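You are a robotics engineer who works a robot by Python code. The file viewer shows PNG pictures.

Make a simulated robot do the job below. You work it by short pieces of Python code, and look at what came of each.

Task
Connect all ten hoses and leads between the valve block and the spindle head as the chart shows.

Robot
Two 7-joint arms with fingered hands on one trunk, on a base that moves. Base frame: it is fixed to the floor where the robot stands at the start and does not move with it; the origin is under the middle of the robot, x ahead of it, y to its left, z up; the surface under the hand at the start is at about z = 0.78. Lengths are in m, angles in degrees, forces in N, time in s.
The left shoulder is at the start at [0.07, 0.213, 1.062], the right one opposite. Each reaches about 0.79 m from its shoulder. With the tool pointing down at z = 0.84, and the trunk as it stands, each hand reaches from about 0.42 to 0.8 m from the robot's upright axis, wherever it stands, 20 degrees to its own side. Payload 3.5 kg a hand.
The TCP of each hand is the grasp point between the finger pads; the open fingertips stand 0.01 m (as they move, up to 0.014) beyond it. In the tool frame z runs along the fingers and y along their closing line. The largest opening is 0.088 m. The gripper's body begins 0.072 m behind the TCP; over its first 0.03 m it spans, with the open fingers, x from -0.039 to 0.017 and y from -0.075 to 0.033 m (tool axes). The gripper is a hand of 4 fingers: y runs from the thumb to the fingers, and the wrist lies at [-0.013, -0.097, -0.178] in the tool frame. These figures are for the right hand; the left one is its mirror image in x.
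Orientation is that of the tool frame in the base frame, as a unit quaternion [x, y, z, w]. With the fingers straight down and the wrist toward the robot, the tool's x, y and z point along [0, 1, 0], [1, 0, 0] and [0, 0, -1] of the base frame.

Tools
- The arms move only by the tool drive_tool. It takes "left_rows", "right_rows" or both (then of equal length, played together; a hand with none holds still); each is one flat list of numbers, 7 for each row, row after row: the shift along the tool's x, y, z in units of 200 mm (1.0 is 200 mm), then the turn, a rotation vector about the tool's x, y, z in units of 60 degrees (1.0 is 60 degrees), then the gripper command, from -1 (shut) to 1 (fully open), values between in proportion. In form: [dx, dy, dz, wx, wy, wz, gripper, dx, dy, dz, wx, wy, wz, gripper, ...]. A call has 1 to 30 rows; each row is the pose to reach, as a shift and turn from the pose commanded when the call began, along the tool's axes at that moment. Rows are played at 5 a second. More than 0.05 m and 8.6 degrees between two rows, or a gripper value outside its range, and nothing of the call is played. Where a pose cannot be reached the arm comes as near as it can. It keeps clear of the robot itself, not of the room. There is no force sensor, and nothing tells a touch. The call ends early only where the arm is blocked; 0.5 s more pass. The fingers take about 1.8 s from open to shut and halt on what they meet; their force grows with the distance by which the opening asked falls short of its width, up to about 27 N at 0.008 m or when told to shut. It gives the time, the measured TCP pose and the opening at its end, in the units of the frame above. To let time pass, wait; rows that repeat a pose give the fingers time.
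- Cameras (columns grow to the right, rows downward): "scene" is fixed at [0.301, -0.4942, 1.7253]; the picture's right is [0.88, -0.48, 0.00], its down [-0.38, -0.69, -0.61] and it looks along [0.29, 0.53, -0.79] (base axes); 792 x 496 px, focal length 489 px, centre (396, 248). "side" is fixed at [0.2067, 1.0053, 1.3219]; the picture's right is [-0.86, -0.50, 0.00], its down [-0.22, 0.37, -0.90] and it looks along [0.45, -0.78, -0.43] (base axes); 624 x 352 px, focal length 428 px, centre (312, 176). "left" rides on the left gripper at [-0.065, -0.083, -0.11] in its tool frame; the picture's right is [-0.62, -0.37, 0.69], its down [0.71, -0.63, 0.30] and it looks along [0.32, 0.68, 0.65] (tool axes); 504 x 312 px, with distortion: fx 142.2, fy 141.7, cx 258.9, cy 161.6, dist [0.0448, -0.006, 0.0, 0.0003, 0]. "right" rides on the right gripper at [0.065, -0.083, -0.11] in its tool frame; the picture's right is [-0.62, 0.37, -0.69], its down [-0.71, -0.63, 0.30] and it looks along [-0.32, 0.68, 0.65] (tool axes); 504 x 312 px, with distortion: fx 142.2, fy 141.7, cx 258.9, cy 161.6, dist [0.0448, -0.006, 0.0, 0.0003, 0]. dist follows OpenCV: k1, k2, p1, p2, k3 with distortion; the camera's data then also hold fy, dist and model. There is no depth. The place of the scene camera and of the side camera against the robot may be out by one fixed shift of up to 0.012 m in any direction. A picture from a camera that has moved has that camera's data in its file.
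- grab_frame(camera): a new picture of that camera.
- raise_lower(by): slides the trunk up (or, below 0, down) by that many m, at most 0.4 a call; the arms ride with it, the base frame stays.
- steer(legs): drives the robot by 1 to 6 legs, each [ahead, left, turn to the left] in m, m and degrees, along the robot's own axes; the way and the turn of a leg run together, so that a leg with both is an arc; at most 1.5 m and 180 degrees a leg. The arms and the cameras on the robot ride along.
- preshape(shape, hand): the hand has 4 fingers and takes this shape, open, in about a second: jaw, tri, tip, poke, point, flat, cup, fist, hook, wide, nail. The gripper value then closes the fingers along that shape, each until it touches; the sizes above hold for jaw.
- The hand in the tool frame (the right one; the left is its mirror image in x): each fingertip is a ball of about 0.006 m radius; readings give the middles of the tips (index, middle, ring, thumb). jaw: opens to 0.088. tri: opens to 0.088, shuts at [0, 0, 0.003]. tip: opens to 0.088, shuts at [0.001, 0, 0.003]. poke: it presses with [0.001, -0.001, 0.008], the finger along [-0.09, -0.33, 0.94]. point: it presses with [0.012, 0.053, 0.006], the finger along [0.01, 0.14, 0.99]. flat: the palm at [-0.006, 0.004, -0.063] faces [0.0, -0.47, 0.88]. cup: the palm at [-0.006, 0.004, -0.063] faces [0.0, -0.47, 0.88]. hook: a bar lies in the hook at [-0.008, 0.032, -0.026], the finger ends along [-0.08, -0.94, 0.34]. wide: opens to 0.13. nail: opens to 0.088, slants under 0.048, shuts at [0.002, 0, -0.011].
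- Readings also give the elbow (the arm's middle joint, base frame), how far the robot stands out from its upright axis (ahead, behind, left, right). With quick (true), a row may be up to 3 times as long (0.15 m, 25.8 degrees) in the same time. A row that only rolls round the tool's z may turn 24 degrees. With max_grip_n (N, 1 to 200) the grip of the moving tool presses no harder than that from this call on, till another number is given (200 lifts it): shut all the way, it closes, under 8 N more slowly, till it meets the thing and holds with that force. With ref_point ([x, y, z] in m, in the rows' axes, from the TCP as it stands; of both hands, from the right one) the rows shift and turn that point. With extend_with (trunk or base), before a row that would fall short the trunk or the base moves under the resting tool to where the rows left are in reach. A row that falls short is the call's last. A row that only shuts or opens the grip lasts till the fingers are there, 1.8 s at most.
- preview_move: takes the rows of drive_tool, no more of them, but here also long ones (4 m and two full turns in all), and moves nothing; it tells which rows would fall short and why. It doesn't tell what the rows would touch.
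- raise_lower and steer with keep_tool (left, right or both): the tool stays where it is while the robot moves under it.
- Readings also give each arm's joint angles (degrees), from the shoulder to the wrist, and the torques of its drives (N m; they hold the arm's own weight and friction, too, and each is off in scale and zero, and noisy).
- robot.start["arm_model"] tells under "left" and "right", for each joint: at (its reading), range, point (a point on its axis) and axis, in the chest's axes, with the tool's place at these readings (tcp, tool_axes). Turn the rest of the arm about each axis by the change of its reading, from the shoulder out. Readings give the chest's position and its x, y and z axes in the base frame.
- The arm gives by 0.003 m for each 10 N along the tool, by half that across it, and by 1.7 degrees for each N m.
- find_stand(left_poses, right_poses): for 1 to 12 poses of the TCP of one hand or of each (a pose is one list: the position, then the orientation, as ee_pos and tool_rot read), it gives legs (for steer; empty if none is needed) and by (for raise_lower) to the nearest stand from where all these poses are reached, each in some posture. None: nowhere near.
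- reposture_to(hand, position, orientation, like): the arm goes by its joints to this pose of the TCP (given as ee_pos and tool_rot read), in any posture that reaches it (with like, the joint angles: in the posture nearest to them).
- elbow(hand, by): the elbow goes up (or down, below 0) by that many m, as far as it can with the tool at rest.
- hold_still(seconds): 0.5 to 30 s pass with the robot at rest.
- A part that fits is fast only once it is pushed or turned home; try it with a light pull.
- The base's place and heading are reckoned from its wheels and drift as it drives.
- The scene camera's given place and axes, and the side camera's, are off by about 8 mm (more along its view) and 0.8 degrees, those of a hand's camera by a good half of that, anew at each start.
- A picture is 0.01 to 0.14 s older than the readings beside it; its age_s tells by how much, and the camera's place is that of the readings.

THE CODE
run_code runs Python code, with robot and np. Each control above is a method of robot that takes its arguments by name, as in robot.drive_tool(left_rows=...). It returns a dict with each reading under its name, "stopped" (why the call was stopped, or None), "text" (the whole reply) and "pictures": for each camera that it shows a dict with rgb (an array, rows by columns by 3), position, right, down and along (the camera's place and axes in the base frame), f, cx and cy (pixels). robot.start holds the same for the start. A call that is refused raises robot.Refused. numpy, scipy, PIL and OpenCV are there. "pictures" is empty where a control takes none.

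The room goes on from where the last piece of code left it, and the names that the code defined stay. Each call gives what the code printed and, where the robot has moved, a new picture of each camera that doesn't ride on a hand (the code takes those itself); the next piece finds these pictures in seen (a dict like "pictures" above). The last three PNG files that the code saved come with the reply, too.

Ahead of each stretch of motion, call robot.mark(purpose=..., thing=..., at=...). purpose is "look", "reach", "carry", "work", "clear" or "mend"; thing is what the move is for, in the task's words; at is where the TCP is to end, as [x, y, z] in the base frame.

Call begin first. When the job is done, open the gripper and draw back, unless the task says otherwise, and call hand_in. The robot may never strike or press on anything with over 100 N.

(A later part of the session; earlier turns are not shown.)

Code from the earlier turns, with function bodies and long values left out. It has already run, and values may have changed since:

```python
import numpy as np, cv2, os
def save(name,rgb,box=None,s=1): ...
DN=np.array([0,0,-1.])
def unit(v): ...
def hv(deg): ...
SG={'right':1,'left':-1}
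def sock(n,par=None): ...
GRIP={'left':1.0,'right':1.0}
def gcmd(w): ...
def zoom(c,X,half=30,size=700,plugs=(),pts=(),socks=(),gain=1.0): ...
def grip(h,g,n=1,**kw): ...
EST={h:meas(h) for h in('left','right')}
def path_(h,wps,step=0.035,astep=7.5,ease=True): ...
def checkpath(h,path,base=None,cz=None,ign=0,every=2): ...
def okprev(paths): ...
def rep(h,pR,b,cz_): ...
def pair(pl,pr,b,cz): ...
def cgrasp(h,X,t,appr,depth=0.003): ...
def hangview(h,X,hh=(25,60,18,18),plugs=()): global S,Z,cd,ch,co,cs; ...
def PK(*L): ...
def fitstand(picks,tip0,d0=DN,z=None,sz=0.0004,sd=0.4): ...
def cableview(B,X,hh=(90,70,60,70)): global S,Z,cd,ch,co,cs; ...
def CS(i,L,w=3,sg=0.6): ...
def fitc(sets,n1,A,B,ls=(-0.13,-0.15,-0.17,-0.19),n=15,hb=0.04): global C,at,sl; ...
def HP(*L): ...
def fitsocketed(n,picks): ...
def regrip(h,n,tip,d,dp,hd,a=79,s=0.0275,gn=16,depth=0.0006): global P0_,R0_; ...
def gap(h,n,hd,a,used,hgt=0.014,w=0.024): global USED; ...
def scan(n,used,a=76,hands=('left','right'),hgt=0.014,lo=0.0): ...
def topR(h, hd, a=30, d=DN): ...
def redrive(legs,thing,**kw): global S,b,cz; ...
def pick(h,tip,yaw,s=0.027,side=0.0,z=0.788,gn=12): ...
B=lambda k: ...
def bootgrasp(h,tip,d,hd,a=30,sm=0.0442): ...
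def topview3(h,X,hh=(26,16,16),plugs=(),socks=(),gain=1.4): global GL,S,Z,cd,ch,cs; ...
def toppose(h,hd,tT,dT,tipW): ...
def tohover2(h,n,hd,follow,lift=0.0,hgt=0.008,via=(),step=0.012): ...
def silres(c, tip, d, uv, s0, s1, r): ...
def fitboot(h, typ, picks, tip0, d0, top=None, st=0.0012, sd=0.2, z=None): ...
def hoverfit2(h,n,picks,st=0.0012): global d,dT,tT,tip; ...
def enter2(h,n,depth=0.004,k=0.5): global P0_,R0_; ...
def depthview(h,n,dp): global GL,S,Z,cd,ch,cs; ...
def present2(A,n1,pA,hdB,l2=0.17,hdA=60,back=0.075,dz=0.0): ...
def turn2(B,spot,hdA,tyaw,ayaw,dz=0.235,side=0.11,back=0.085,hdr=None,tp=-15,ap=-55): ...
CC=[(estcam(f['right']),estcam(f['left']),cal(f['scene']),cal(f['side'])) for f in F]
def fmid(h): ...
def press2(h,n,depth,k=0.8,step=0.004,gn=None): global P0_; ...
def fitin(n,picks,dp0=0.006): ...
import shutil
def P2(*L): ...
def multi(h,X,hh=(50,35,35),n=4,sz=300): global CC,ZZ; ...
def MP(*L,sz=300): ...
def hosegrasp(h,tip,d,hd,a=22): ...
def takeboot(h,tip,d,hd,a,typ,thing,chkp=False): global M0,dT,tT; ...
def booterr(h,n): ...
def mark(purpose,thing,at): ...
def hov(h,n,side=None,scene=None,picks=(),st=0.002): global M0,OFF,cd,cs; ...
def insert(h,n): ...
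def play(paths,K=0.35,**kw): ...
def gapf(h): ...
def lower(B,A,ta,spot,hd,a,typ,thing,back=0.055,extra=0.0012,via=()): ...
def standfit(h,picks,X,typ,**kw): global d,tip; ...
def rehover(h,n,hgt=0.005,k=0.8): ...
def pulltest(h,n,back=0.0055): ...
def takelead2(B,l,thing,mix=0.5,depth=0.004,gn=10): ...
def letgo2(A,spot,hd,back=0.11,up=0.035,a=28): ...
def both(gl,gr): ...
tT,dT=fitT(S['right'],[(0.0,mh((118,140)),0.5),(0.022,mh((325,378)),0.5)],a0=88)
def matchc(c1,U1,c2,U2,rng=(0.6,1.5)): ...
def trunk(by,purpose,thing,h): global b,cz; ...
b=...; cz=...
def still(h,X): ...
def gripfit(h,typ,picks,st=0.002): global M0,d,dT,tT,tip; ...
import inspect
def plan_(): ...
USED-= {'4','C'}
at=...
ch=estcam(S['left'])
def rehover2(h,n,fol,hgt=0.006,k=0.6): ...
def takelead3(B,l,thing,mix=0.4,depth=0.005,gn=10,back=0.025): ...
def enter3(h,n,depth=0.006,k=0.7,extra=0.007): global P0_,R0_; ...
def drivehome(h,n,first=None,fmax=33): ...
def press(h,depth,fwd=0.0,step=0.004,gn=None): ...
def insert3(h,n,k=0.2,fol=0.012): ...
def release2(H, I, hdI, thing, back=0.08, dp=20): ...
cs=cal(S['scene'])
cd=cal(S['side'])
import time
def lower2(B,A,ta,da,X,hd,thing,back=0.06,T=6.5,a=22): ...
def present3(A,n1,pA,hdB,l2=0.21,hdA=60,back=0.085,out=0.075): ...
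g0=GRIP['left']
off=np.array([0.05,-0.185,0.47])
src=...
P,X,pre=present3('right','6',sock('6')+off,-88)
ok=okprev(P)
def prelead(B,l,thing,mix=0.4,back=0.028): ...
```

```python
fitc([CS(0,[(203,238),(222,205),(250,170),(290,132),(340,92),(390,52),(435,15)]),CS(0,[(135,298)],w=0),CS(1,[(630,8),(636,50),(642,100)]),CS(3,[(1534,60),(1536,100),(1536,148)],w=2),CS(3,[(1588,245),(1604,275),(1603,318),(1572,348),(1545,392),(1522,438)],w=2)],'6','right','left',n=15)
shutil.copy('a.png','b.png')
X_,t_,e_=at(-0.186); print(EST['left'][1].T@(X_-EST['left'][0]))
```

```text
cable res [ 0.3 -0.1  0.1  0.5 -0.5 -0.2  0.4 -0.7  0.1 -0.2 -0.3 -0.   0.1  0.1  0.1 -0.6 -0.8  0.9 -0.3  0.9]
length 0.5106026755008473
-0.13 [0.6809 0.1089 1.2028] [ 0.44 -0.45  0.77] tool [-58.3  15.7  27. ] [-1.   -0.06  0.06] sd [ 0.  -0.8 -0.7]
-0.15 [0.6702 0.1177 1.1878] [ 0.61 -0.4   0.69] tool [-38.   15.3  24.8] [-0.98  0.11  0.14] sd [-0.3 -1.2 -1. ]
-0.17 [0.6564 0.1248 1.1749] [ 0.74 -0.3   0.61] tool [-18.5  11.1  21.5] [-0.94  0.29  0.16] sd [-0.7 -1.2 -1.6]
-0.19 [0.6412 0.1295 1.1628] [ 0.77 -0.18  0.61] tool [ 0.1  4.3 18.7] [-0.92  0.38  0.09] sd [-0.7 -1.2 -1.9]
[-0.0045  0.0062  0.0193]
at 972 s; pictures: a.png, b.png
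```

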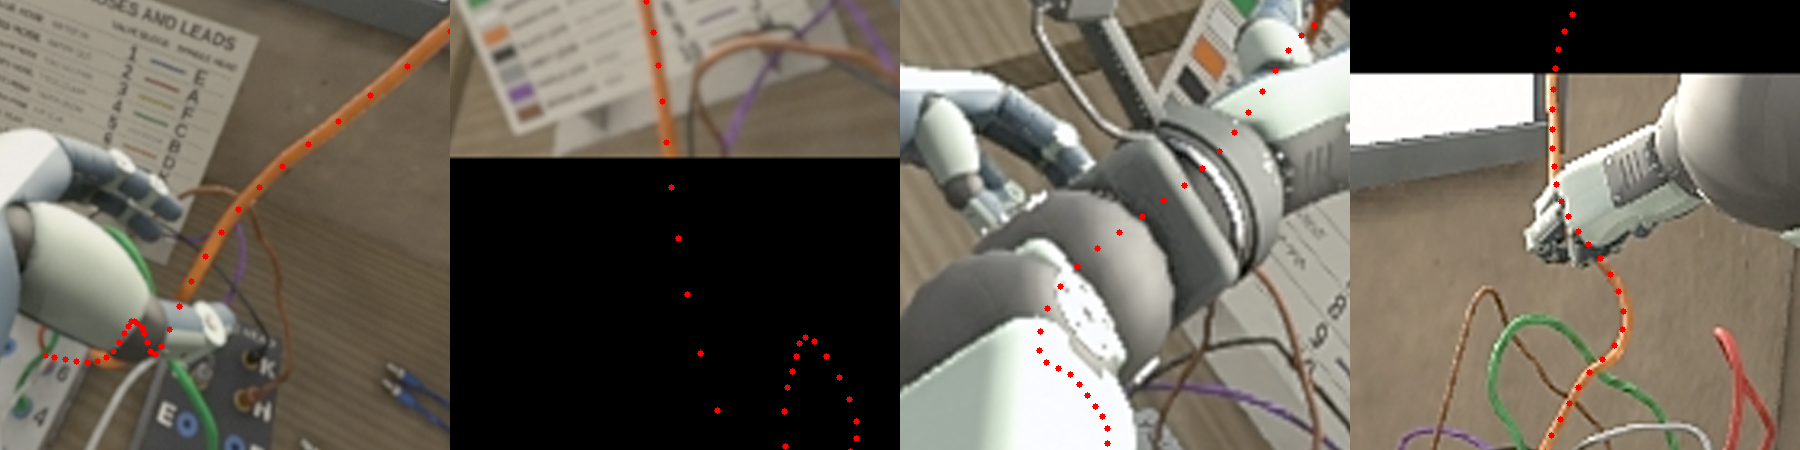

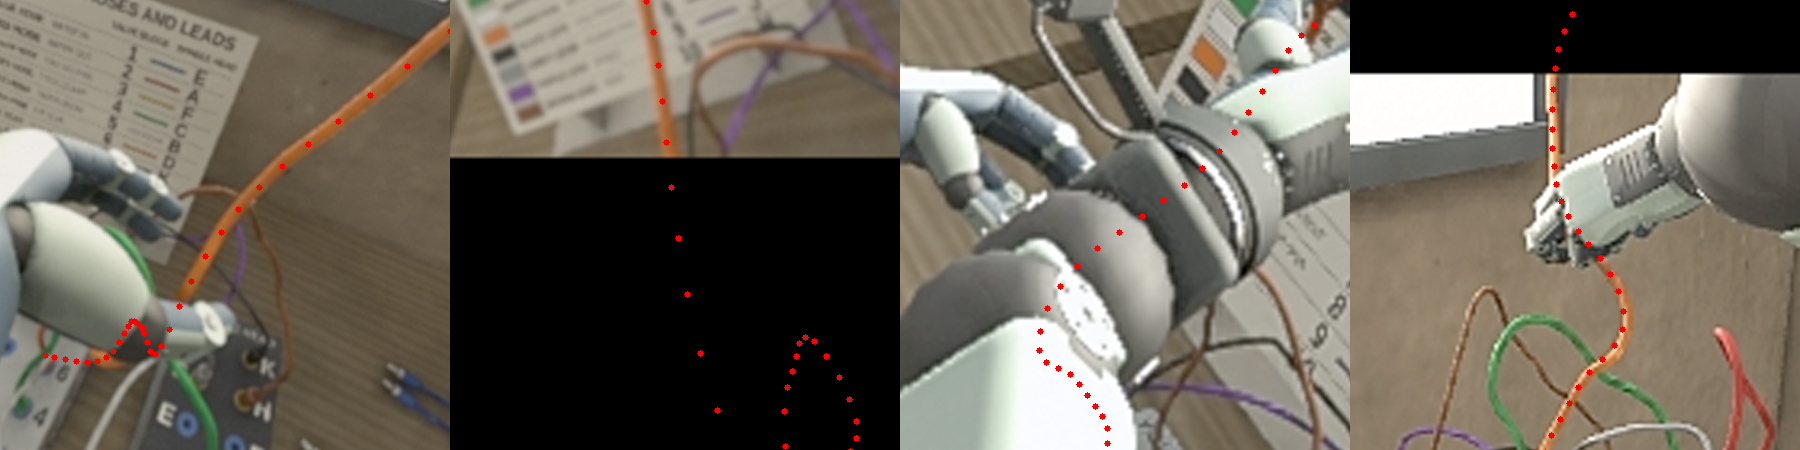

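```python
takelead3('left',-0.184,'orange hose, free end',mix=0.7)
spot=np.array([0.600,0.022,0.8964])
for ty,ay in ((-120,-45),(-130,-50)):
    P,pH=turn2('left',spot,88,ty,ay,dz=0.25,side=0.125,hdr=72,tp=-20,ap=-50); print(pH,okprev(P),np.linalg.norm(pH-sock('6')-[0,0,0.04]))
print(gapf('right'))
```

```text
L m26 e0.000 R m30 e0.000 gap 0.093 cam/th2
left at [0.647  0.1257 1.165 ] err mm [-0.  -1.1 -0.7] deg [0.  0.1 0.2] open 0.0271 q [124  33  90 112  77  13  57] t 977.1
left open 0.0 tips [[-0.0096, 0.0051, 0.0033], [0.0001, -0.0122, 0.0037]] t 978.9
15.9 [[-0.0096, 0.0051, 0.0033], [0.0068, 0.0023, 0.0053], [0.021, -0.0061, -0.0466], [0.0001, -0.0122, 0.0037]]
0 [0.646 0.125 1.165] [0.694 0.038 1.326] d 0.189 L m26 e0.000 R m30 e0.000 gap 0.092 cam/th2
3 [0.642 0.114 1.161] [0.675 0.016 1.292] d 0.166 L m25 e0.000 R m25 e0.000 gap 0.090 cam/th2
6 [0.638 0.102 1.158] [ 0.654 -0.005  1.253] d 0.144 L m23 e0.000 R m17 e0.000 gap 0.096 cam/th2
9 [0.634 0.09  1.154] [ 0.633 -0.024  1.212] d 0.128 L m20 e0.000 R m11 e0.000 gap 0.094 idx3/th
12 [0.63  0.078 1.15 ] [ 0.612 -0.04   1.17 ] d 0.121 L m18 e0.000 R m8 e0.000 gap 0.091 idx1/th
15 [0.626 0.067 1.147] [ 0.593 -0.053  1.132] d 0.125 L m16 e0.000 R m7 e0.000 gap 0.092 idx1/idx
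16 [0.625 0.065 1.146] [ 0.591 -0.055  1.126] d 0.127 L m16 e0.000 R m8 e0.000 gap 0.092 idx1/idx
[0.625  0.0653 1.1464] True 0.2946794653039203
0 [0.647 0.125 1.165] [0.694 0.037 1.326] d 0.189 L m26 e0.000 R m30 e0.000 gap 0.093 cam/th2
3 [0.644 0.113 1.161] [0.674 0.015 1.292] d 0.166 L m25 e0.000 R m25 e0.000 gap 0.095 cam/th2
6 [0.641 0.1   1.158] [ 0.652 -0.007  1.253] d 0.144 L m22 e0.000 R m16 e0.000 gap 0.103 cam/th2
9 [0.638 0.087 1.154] [ 0.631 -0.026  1.213] d 0.127 L m20 e0.000 R m10 e0.000 gap 0.094 idx2/th
12 [0.635 0.074 1.15 ] [ 0.609 -0.042  1.171] d 0.121 L m18 e0.000 R m8 e0.000 gap 0.091 idx1/th
15 [0.633 0.062 1.147] [ 0.59  -0.055  1.132] d 0.125 L m18 e0.000 R m7 e0.000 gap 0.089 idx1/idx
16 [0.632 0.06  1.146] [ 0.587 -0.056  1.126] d 0.127 L m18 e0.000 R m7 e0.000 gap 0.090 idx1/idx
[0.6321 0.0603 1.1464] True 0.2970128622049251
21.4
at 979 s; pictures: scene, side, a.png
```

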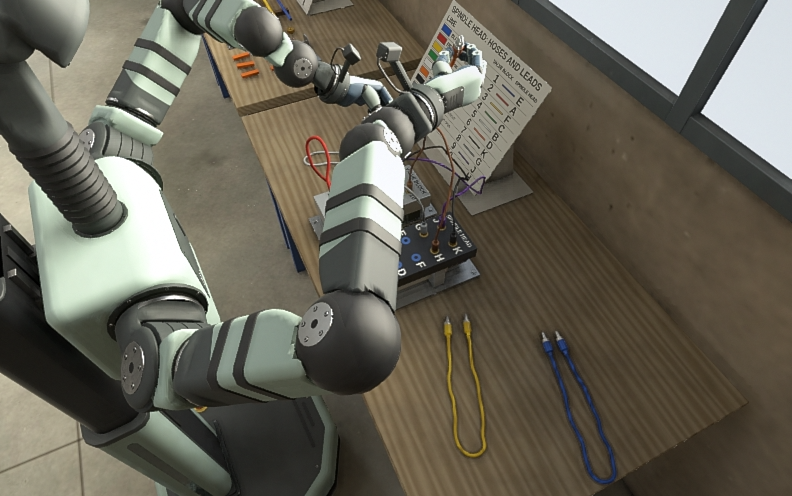

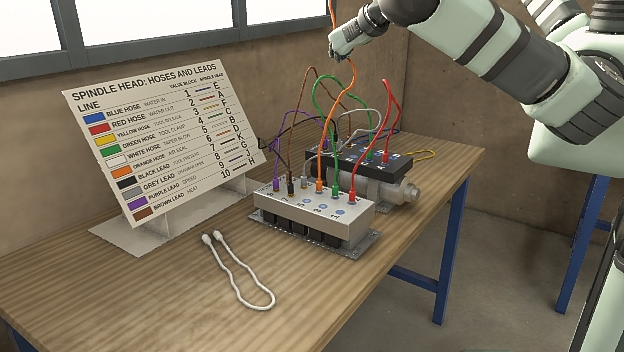

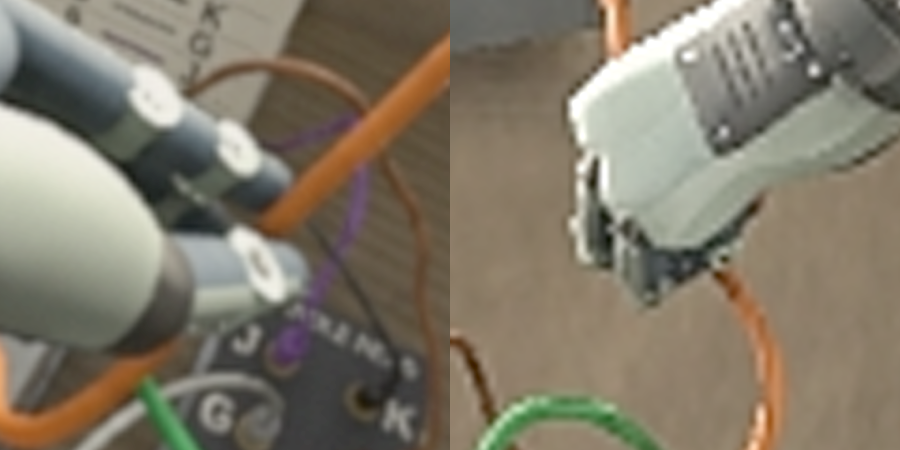

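```python
spot=np.array([0.605,0.03,0.8964])
P,pH=turn2('left',spot,88,-120,-45,dz=0.25,side=0.125,hdr=72,tp=-20,ap=-50)
if okprev(P):
    mark('carry','orange hose, free end',pH); play(P); print(gapf('left'),gapf('right'))
    pa,pre=letgo2('right',spot,88,back=0.12); w=checkpath('right',pa)
    if w>0.005 and okprev({'right':pa}) and gapf('left')>6:
        mark('reach','orange hose plug for socket D',pre); grip('right',gcmd(0.03)); play({'right':pa}); time.sleep(3)
        Xh=spot+[0,-0.005,0.06]; multi('right',Xh,hh=(70,40,40)); print(gapf('left'))
```

```text
0 [0.647 0.125 1.165] [0.694 0.038 1.326] d 0.189 L m26 e0.000 R m30 e0.000 gap 0.092 cam/th2
3 [0.644 0.115 1.161] [0.676 0.018 1.292] d 0.166 L m26 e0.000 R m26 e0.000 gap 0.090 cam/th2
6 [0.64  0.105 1.158] [ 0.656 -0.002  1.252] d 0.144 L m23 e0.000 R m17 e0.000 gap 0.096 cam/th2
9 [0.637 0.095 1.154] [ 0.636 -0.019  1.211] d 0.127 L m20 e0.000 R m11 e0.000 gap 0.094 idx3/th
12 [0.634 0.084 1.15 ] [ 0.616 -0.034  1.17 ] d 0.121 L m18 e0.000 R m9 e0.000 gap 0.092 idx1/th
15 [0.63  0.075 1.147] [ 0.598 -0.045  1.132] d 0.125 L m16 e0.000 R m8 e0.000 gap 0.092 idx1/idx
16 [0.63  0.073 1.146] [ 0.596 -0.047  1.126] d 0.127 L m16 e0.000 R m8 e0.000 gap 0.092 idx1/idx
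left at [0.6312 0.0736 1.1458] err mm [ 1.2  0.3 -0.6] deg [ 0.  -0.   0.4] open 0.0 q [131  31  67 128  36  49 -48] t 983.6
right at [ 0.5956 -0.0459  1.1276] err mm [0.  1.  1.2] deg [ 0.2 -0.1 -0. ] open 0.0113 q [112  74  52 136 -17  24  -8] t 983.6
13.0 21.4
right rows 11 min margin 8 ikerr 0.000 closest 0.101 ('idx', 'H', 10)
right open 0.03 tips [[0.0075, 0.0216, 0.0036], [-0.0001, -0.0222, 0.0019]] t 986.0
right at [ 0.6015 -0.0911  0.9805] err mm [ 0.7  0.2 -1.2] deg [ 0.1 -0.2  0. ] open 0.0301 q [122  61  56 124  37  14 -20] t 988.7
13.0
at 994 s; pictures: scene, side, a.png
```

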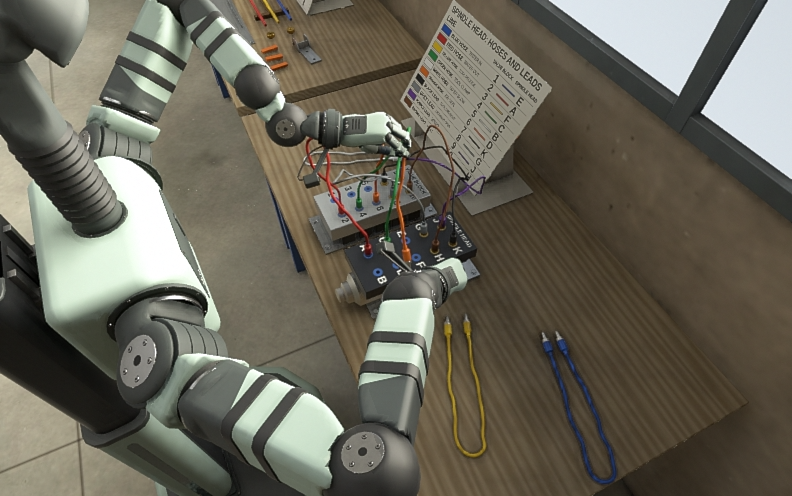

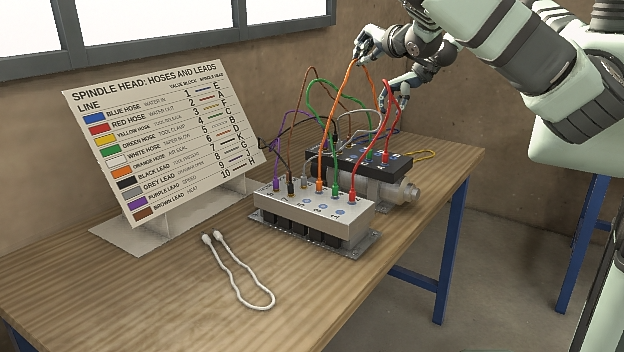

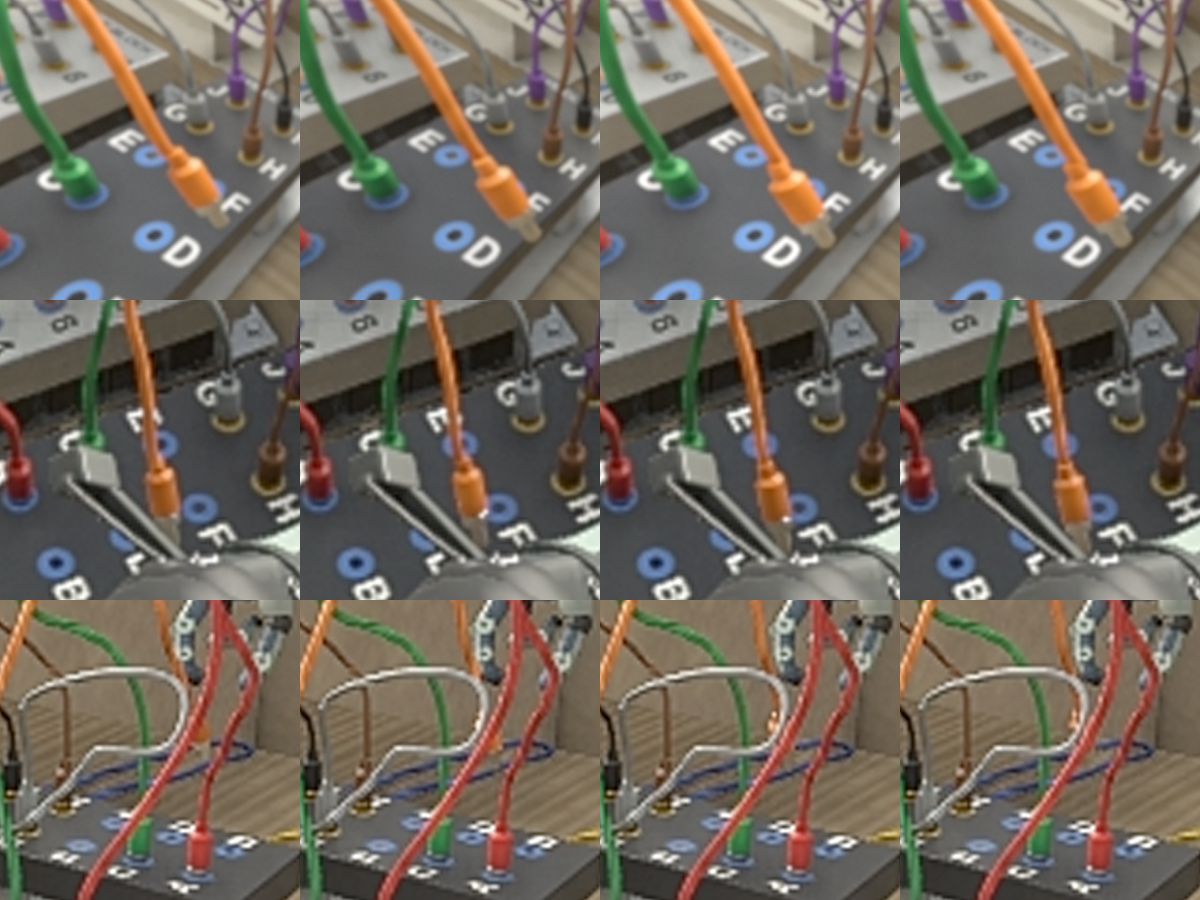

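```python
time.sleep(2); Xh=np.array([0.59,-0.012,0.95]); multi('right',Xh,hh=(40,22,22))
```

```text
at 996 s; pictures: a.png
```

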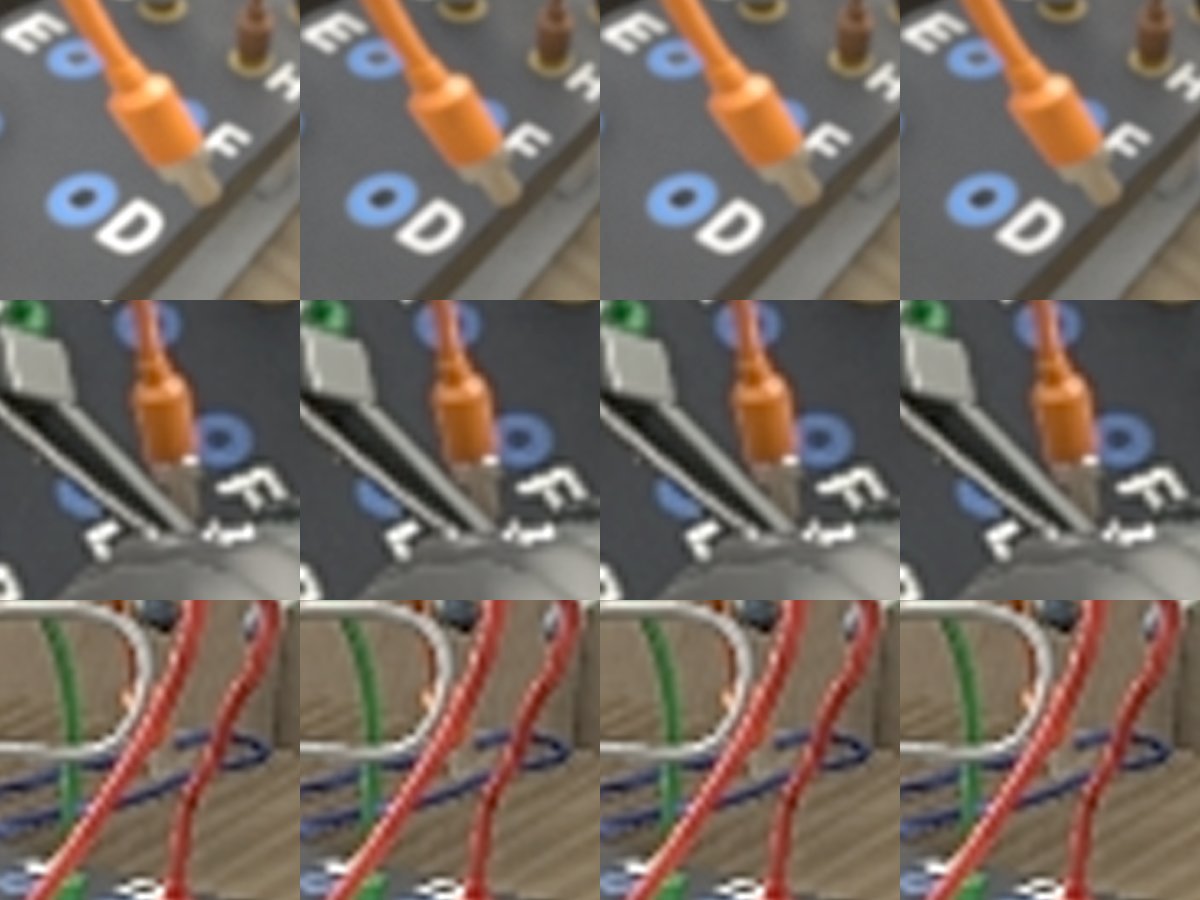

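```python
ta,da=fitstand(MP((0,0,206,196,0.7),(0,0.022,177,147,0.6),(0,0.043,141,95,0.6),(1,None,180,505,0.8),(1,0.022,171,452,0.6),(1,0.043,161,392,0.6),(2,0.043,138,700,1.2),(2,0,160,778,1.5)),Xh-[0,0,0.02]); print(EST['left'][0]-ta)
save('a.png',np.hstack([zoom(c,ta-0.025*da,k,400,gain=1.4,plugs=[(ta,da,'hose')])[0] for c,k in zip(CC[0],(30,18,18))]))
for hd in (70,80,90): print(hd,rep('right',bootgrasp('right',sock('D')-[0,0,0.015],DN,hd,22,0.0492),b,cz),rep('right',bootgrasp('right',ta,da,hd,22,0.0492),b,cz))
```

```text
res [ 0.   0.  -0.4 -0.5  0.   0.2 -0.9 -0.2  0.2  1.5 -0.6  0.6  0.7  0.1  0.   0.3] sd mm [1.  1.  1.8] deg [1.3 2.9] tip [ 0.5926 -0.0268  0.9327] d [-0.042 -0.454 -0.89 ] lean 27
[0.0378 0.1002 0.2135]
70 m19 0.037 th1/A m17 0.048 idx1/H
80 m18 0.037 idx/C m24 0.044 idx1/H
90 m19 0.034 idx/C m28 0.042 idx1/H
at 996 s; pictures: a.png
```

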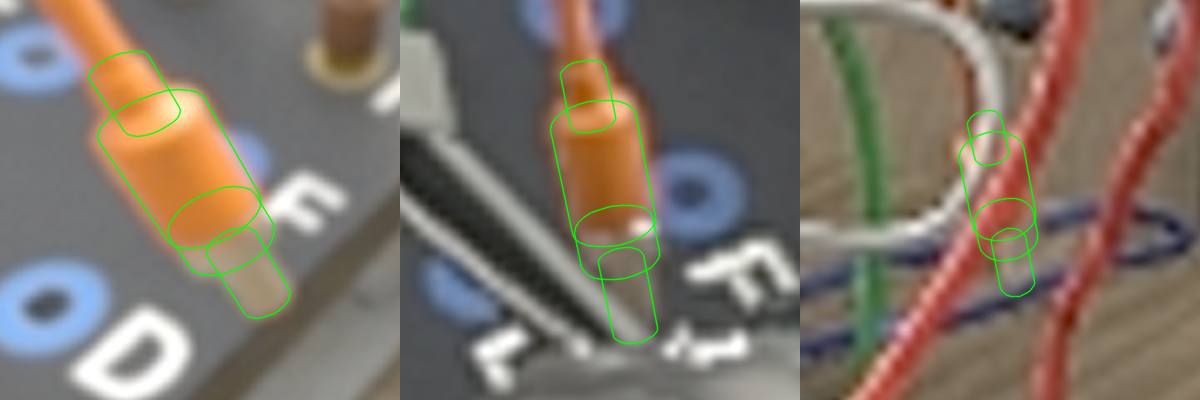

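```python
PREV=MP((0,0,206,196,0.7),(0,0.022,177,147,0.6),(0,0.043,141,95,0.6),(1,None,180,505,0.8),(1,0.022,171,452,0.6),(1,0.043,161,392,0.6),(2,0.043,138,700,1.2))
pg,Rg=bootgrasp('right',ta,da,86,22,0.0492); pre=pg-0.045*hv(86)+[0,0,0.010]; print(pair(EST['left'],(pg,Rg),b,cz)[0])
pa=path_('right',[(pre,Rg,gcmd(0.028))],step=0.02); w=checkpath('right',pa)
if w>0.005 and okprev({'right':pa}):
    mark('reach','orange hose plug for socket D',pre); play({'right':pa}); time.sleep(1); hangview('right',ta-0.025*da,hh=(38,50,20,20))
```

```text
L m16 e0.000 R m28 e0.000 gap 0.025 cam/wrist
right rows 7 min margin 20 ikerr 0.000 closest 0.068 ('idx1', 'H', 6)
right at [ 0.5924 -0.0474  0.9917] err mm [ 0.6  0.5 -0.2] deg [ 0.2 -0.  -0. ] open 0.0288 q [130  21  58 120  67  11   7] t 998.7
loc right ['B', 'D', 'E', 'F'] shift mm [ 0.1  0.4 -0.8] deg [ 0.01  0.01 -0.06] rms px 0.08
at 999 s; pictures: scene, side, a.png
```

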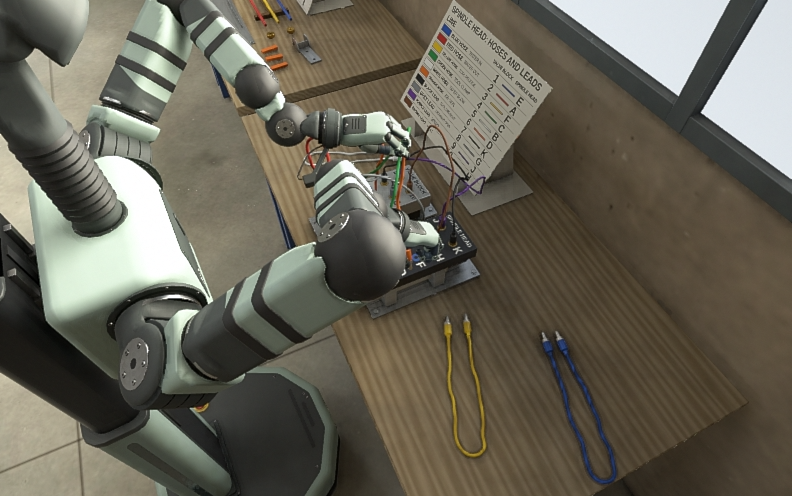

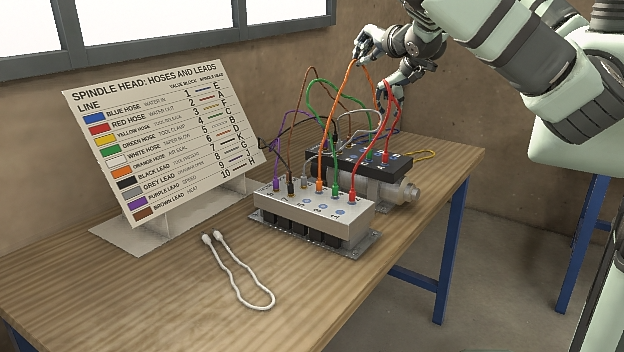

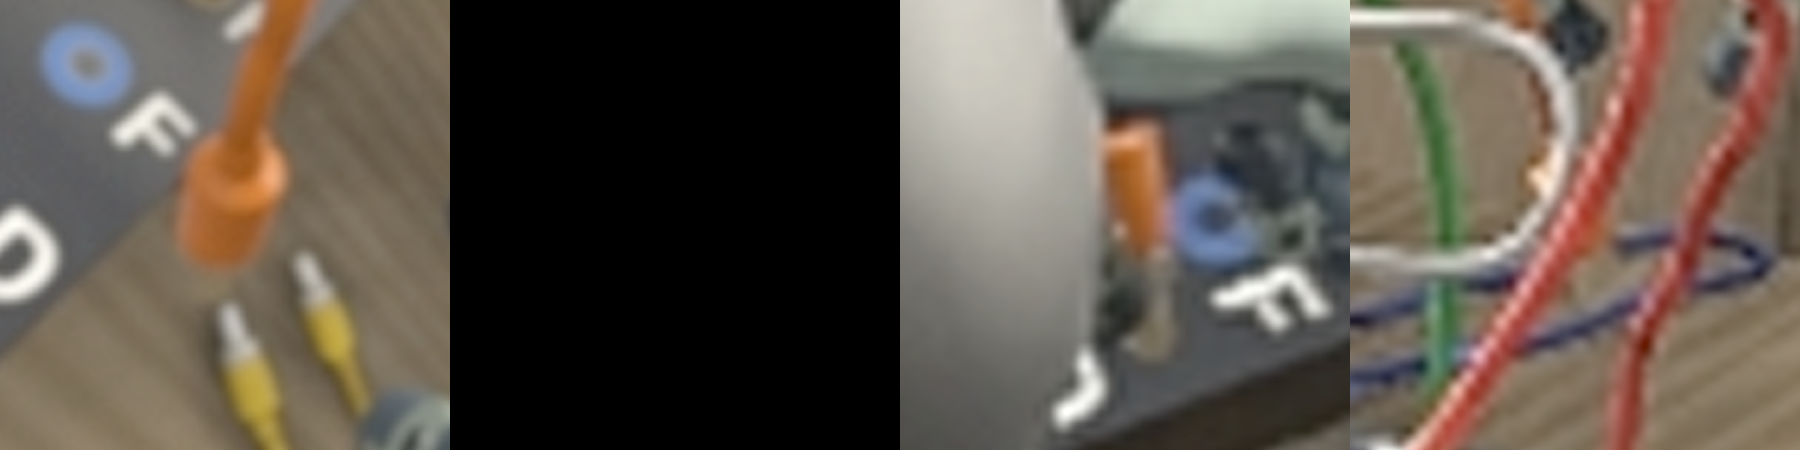

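```python
tip,d=fitstand(PREV+PK((0,0.043,238,172,0.5),(0,0.022,221,228,0.5),(0,0,208,283,0.9),(2,0,1152,350,0.6)),ta,da); s_=still('right',tip-0.03*d); print(s_)
save('b.png',np.hstack([zoom(c,tip-0.025*d,k,400,gain=1.4,plugs=[(tip,d,'hose')])[0] for c,k in zip((ch,CC[0][0],cs,cd),(30,30,18,18))]))
pg,Rg=bootgrasp('right',tip,d,86,22,0.0492); s2=pair(EST['left'],(pg,Rg),b,cz)[0]; print(s2)
if s_>0.95 and float(s2.split('gap ')[1].split()[0])>0.012: takeboot('right',tip,d,86,22,'hose','orange hose plug for socket D'); print(gapf('right'))
```

```text
res [ 0.  -0.1 -0.8 -0.7 -0.5  0.1 -1.4 -0.3  0.3  1.3 -0.4  0.4  0.4  0.4  0.1 -0.  -0.3  1.1 -0.7 -0.1  1.4  1. ] sd mm [0.6 0.5 0.7] deg [0.9 1.2] tip [ 0.5931 -0.0262  0.9319] d [-0.045 -0.458 -0.888] lean 27
0.9989775288905207
L m16 e0.000 R m28 e0.000 gap 0.024 cam/wrist
right at [ 0.5966 -0.002   0.9793] err mm [ 1.1  0.2 -1.7] deg [ 0.   0.1 -0.2] open 0.0192 q [128  11  59 114  68   9  11] t 1000.4
right open 0.0055 tips [[0.0076, 0.0071, 0.0037], [-0.0005, -0.0083, 0.0018]] t 1002.1
[[0.0076, 0.0071, 0.0037], [-0.0084, 0.0076, 0.0035], [-0.0211, -0.0063, -0.052], [-0.0005, -0.0083, 0.0018]]
loc right ['B', 'D', 'F'] shift mm [ 0.   0.2 -0.9] deg [ 0.01  0.   -0.03] rms px 0.1
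15.6
at 1002 s; pictures: scene, side, b.png, a.png
```

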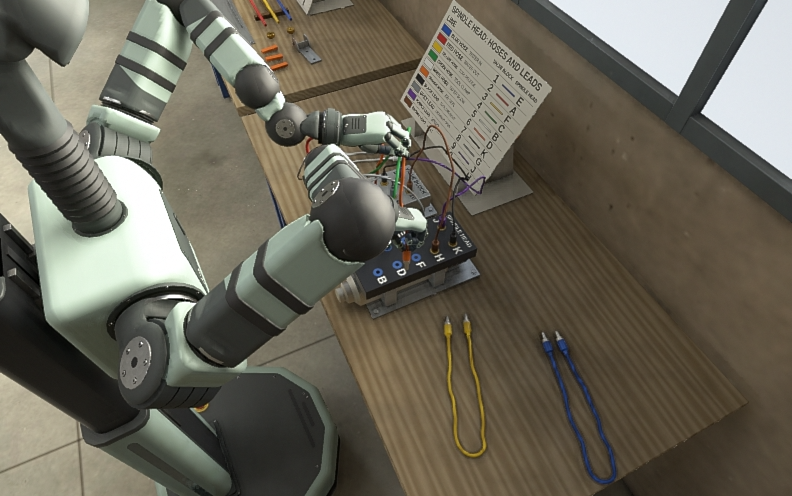

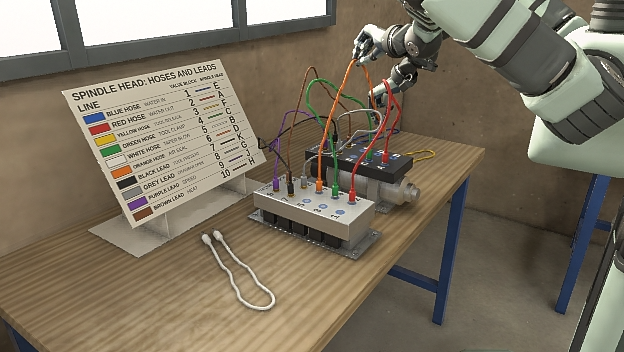

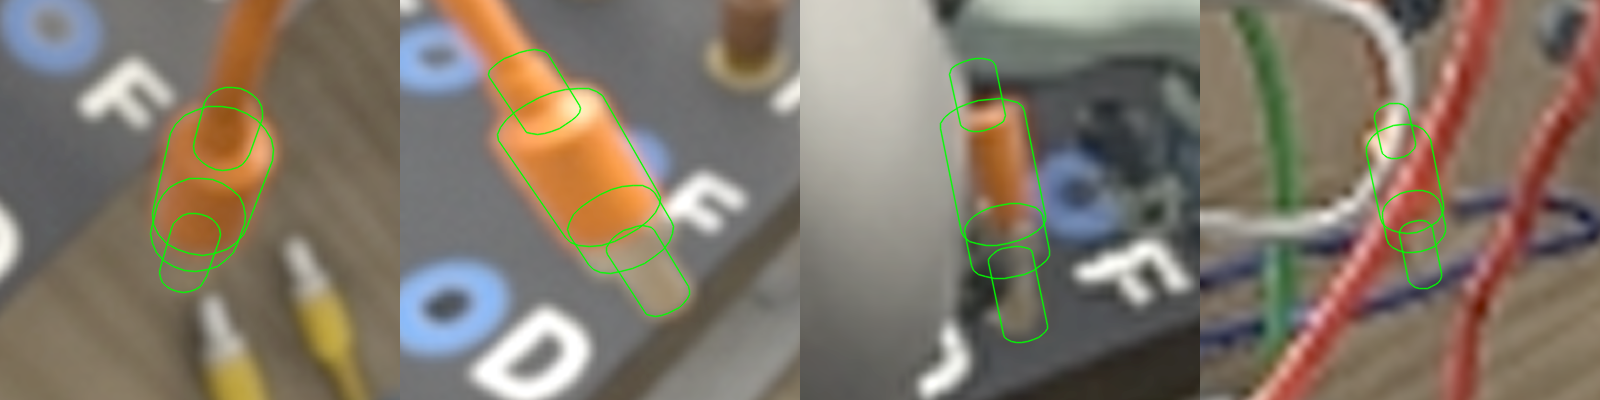

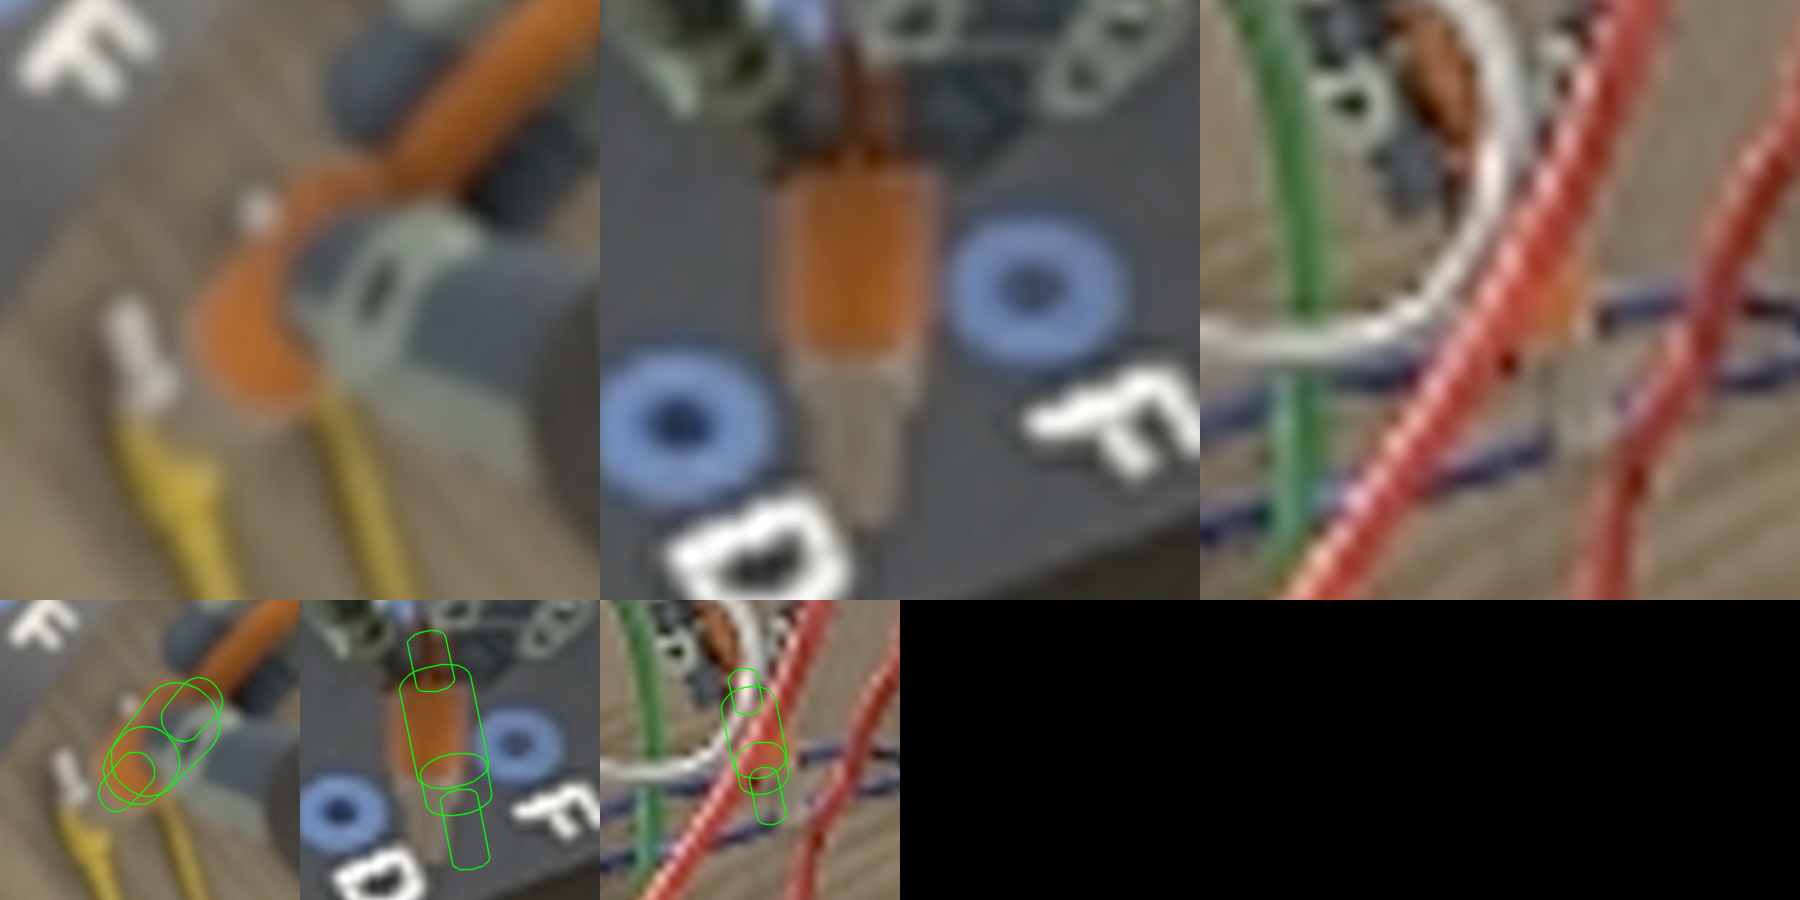

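```python
gripfit('right','hose',[(0,'s',222,280,0.5),(0,'s',295,190,0.5),(0,0.022,268,338,0.6),(0,0,195,412,1.2),(1,0,862,515,0.6),(1,0.022,856,340,0.5),(1,0.043,858,175,0.6),(2,0,1585,440,1.2)])
def follow_(h,n,hd,xy,hgt=0.006,slack=0.002):
    o='left' if h=='right' else 'right'; pH_,RH_=toppose(h,hd,tT,dT,sock(n)+[0,0,hgt]); L=np.linalg.norm(EST[o][0]-(tip-0.053*d))-slack; bt=sock(n)+[0,0,hgt+0.053]
    q=np.r_[EST[o][0][:2]+xy,0]; q[2]=bt[2]+np.sqrt(L**2-np.sum((q-bt)[:2]**2)); PP={h:(pH_,RH_),o:(q,EST[o][1])}
    print('chord %.3f'%L,'holder',q.round(3),pair(PP['left'],PP['right'],b,cz)[0],rep(h,(pH_,RH_),b,cz)); return q-EST[o][0]
fol=follow_('right','D',84,np.array([-0.008,-0.008])); print(np.linalg.norm(EST['left'][0]+fol-sock('6')-[0,0,0.04]))
tohover2('right','D',84,fol,hgt=0.006)
```

```text
res [ 0.1  0.3  0.5  0.  -0.4  0.5 -0.4  0.3 -0.8  0.8  0.9  0.6  0.8 -0.1 -0.3 -1.2 -0.4  0.2] sd mm [0.8 0.8 0.7] deg [1.6 1.7] d [-0.163 -0.395 -0.904]
tipT [-16.6  -6.7  50.4] [-0.32 -0.12  0.94]
chord 0.184 holder [0.622 0.065 1.13 ] L m15 e0.000 R m15 e0.000 gap 0.018 cam/cam m15 0.035 idx/C
0.2814317659332618
right at [0.5876 0.0193 0.9553] err mm [ 0.2  0.  -0.7] deg [-0.1  0.2 -0.2] open 0.0047 q [120  25  58 128  53  36  17] t 1004.0
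left at [0.6222 0.0658 1.1293] err mm [-0.2  0.4 -0.9] deg [ 0.  -0.   0.2] open 0.0 q [130  28  67 130  38  53 -45] t 1004.0
loc right ['5', 'B', 'E'] shift mm [ 0.8  0.3 -1.1] deg [-0.04 -0.01 -0.05] rms px 0.07
[[0.0072, 0.0082, 0.0035], [-0.0075, 0.0044, 0.0017], [-0.0212, -0.0037, -0.0535], [-0.0004, -0.0064, 0.0021]]
at 1004 s; pictures: scene, side, a.png
```

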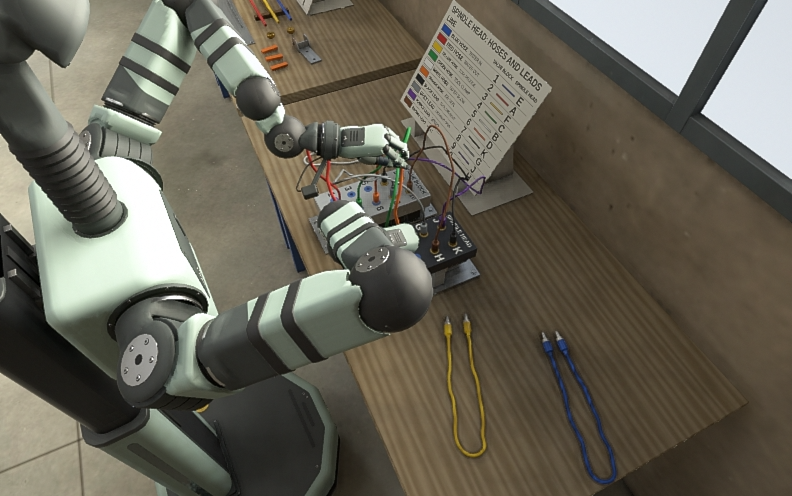

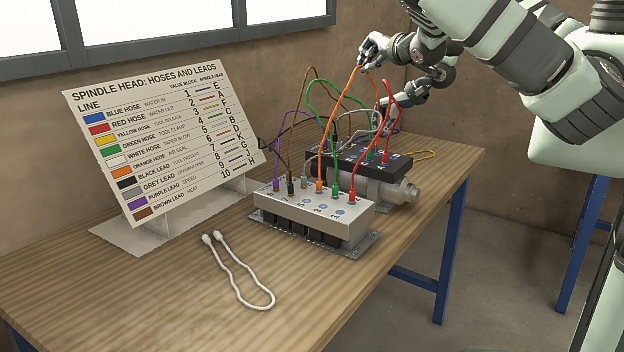

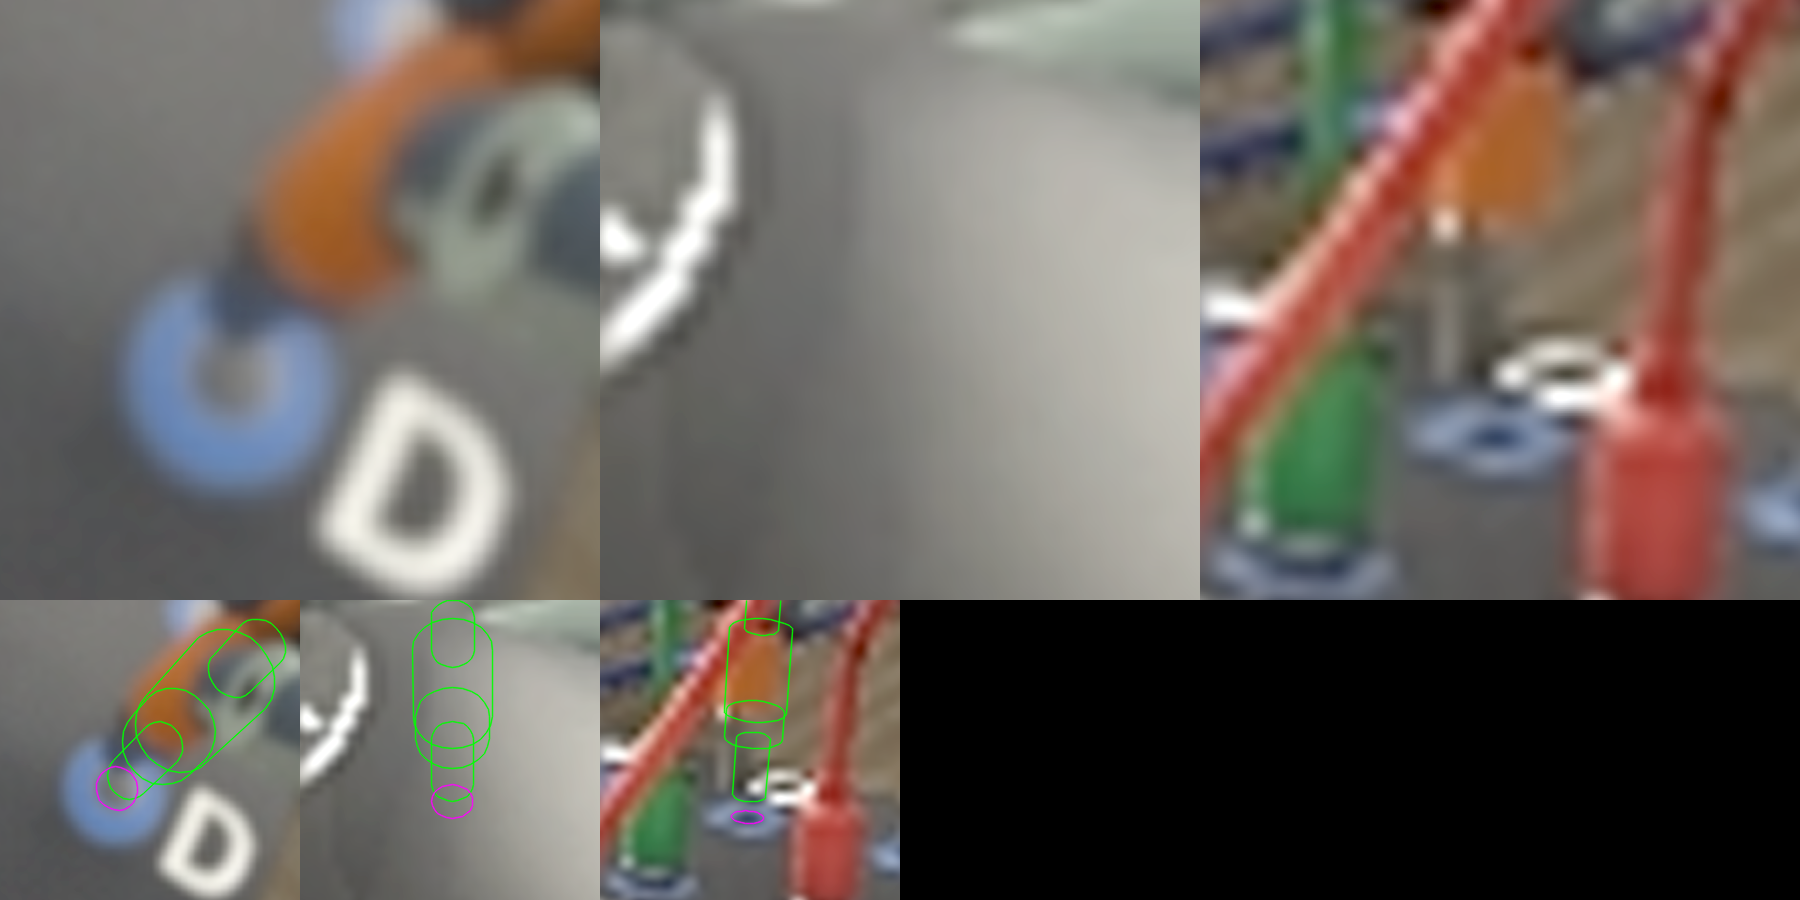

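```python
hov('right','D',side=(1497,435),picks=[(0,'s',290,138,0.5),(0,'s',375,62,0.5),(0,0.022,338,228,0.6),(0,0,250,302,0.7),(2,'s',1567,130,0.5),(2,0.022,1490,222,0.6),(2,0,1462,392,0.8)])
insert3('right','D',fol=0.010)
```

```text
res [-0.3  0.8  0.3  0.   0.8 -0.   0.1 -0.7 -0.4  0.2 -0.1 -0.1  0.4  0.   0.1] sd mm [1.  0.8 1.1] deg [2.  1.3] d [ 0.073  0.022 -0.997]
offset mm [3.8 2.8 5.5] tipT [-13.7  -3.8  51.1] dT [-0.29 -0.05  0.95]
right at [0.5843 0.0167 0.9444] err mm [-0.8 -0.2  1. ] deg [-0.1  0.1  0. ] open 0.0047 q [119  25  57 128  52  37  16] t 1005.8
left at [0.618  0.0631 1.1184] err mm [-1.3  0.1  0. ] deg [-0.   0.   0.1] open 0.0 q [128  27  67 130  39  55 -44] t 1005.8
force [ 0.5  0.8 -1.9] [[7.2, 8.2, 3.5], [-7.5, 4.4, 1.7], [-0.4, -6.4, 2.1]]
loc right ['5', 'B', 'E'] shift mm [0.3 0.1 0.3] deg [-0.02 -0.01  0.01] rms px 0.06
[-3.3678 -1.0281 -5.5186]
cmd 18 force [-0.2 -0.4 -6.3] depth [ 1.7 -0.7 12.9] open 0.0021 [[7.8, 8.2, 4.1], [-7.7, 0.9, 0.6], [-0.5, -5.8, 2.0]] t 1007.7
   boot off / tip depth mm [ -2.1   0.7 -13.3]
cmd 26 force [  2.8  -1.4 -12.2] depth [ 2.8 -1.1 18. ] open 0.0024 [[7.2, 7.9, 2.9], [-8.3, 0.0, 0.5], [0.5, -7.8, 1.5]] t 1008.4
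   boot off / tip depth mm [ -2.9   0.7 -17.9]
cmd 33 force [  8.1   0.3 -25.1] depth [ 3.7 -2.1 20.2] open 0.0039 [[7.8, 7.5, 3.7], [-7.5, -0.8, -1.1], [0.5, -7.8, 1.5]] t 1009.3
   boot off / tip depth mm [ -1.8   1.4 -19.8]
bottomed (fingers sliding)
at 1009 s; pictures: scene, side, c.png, a.png
```

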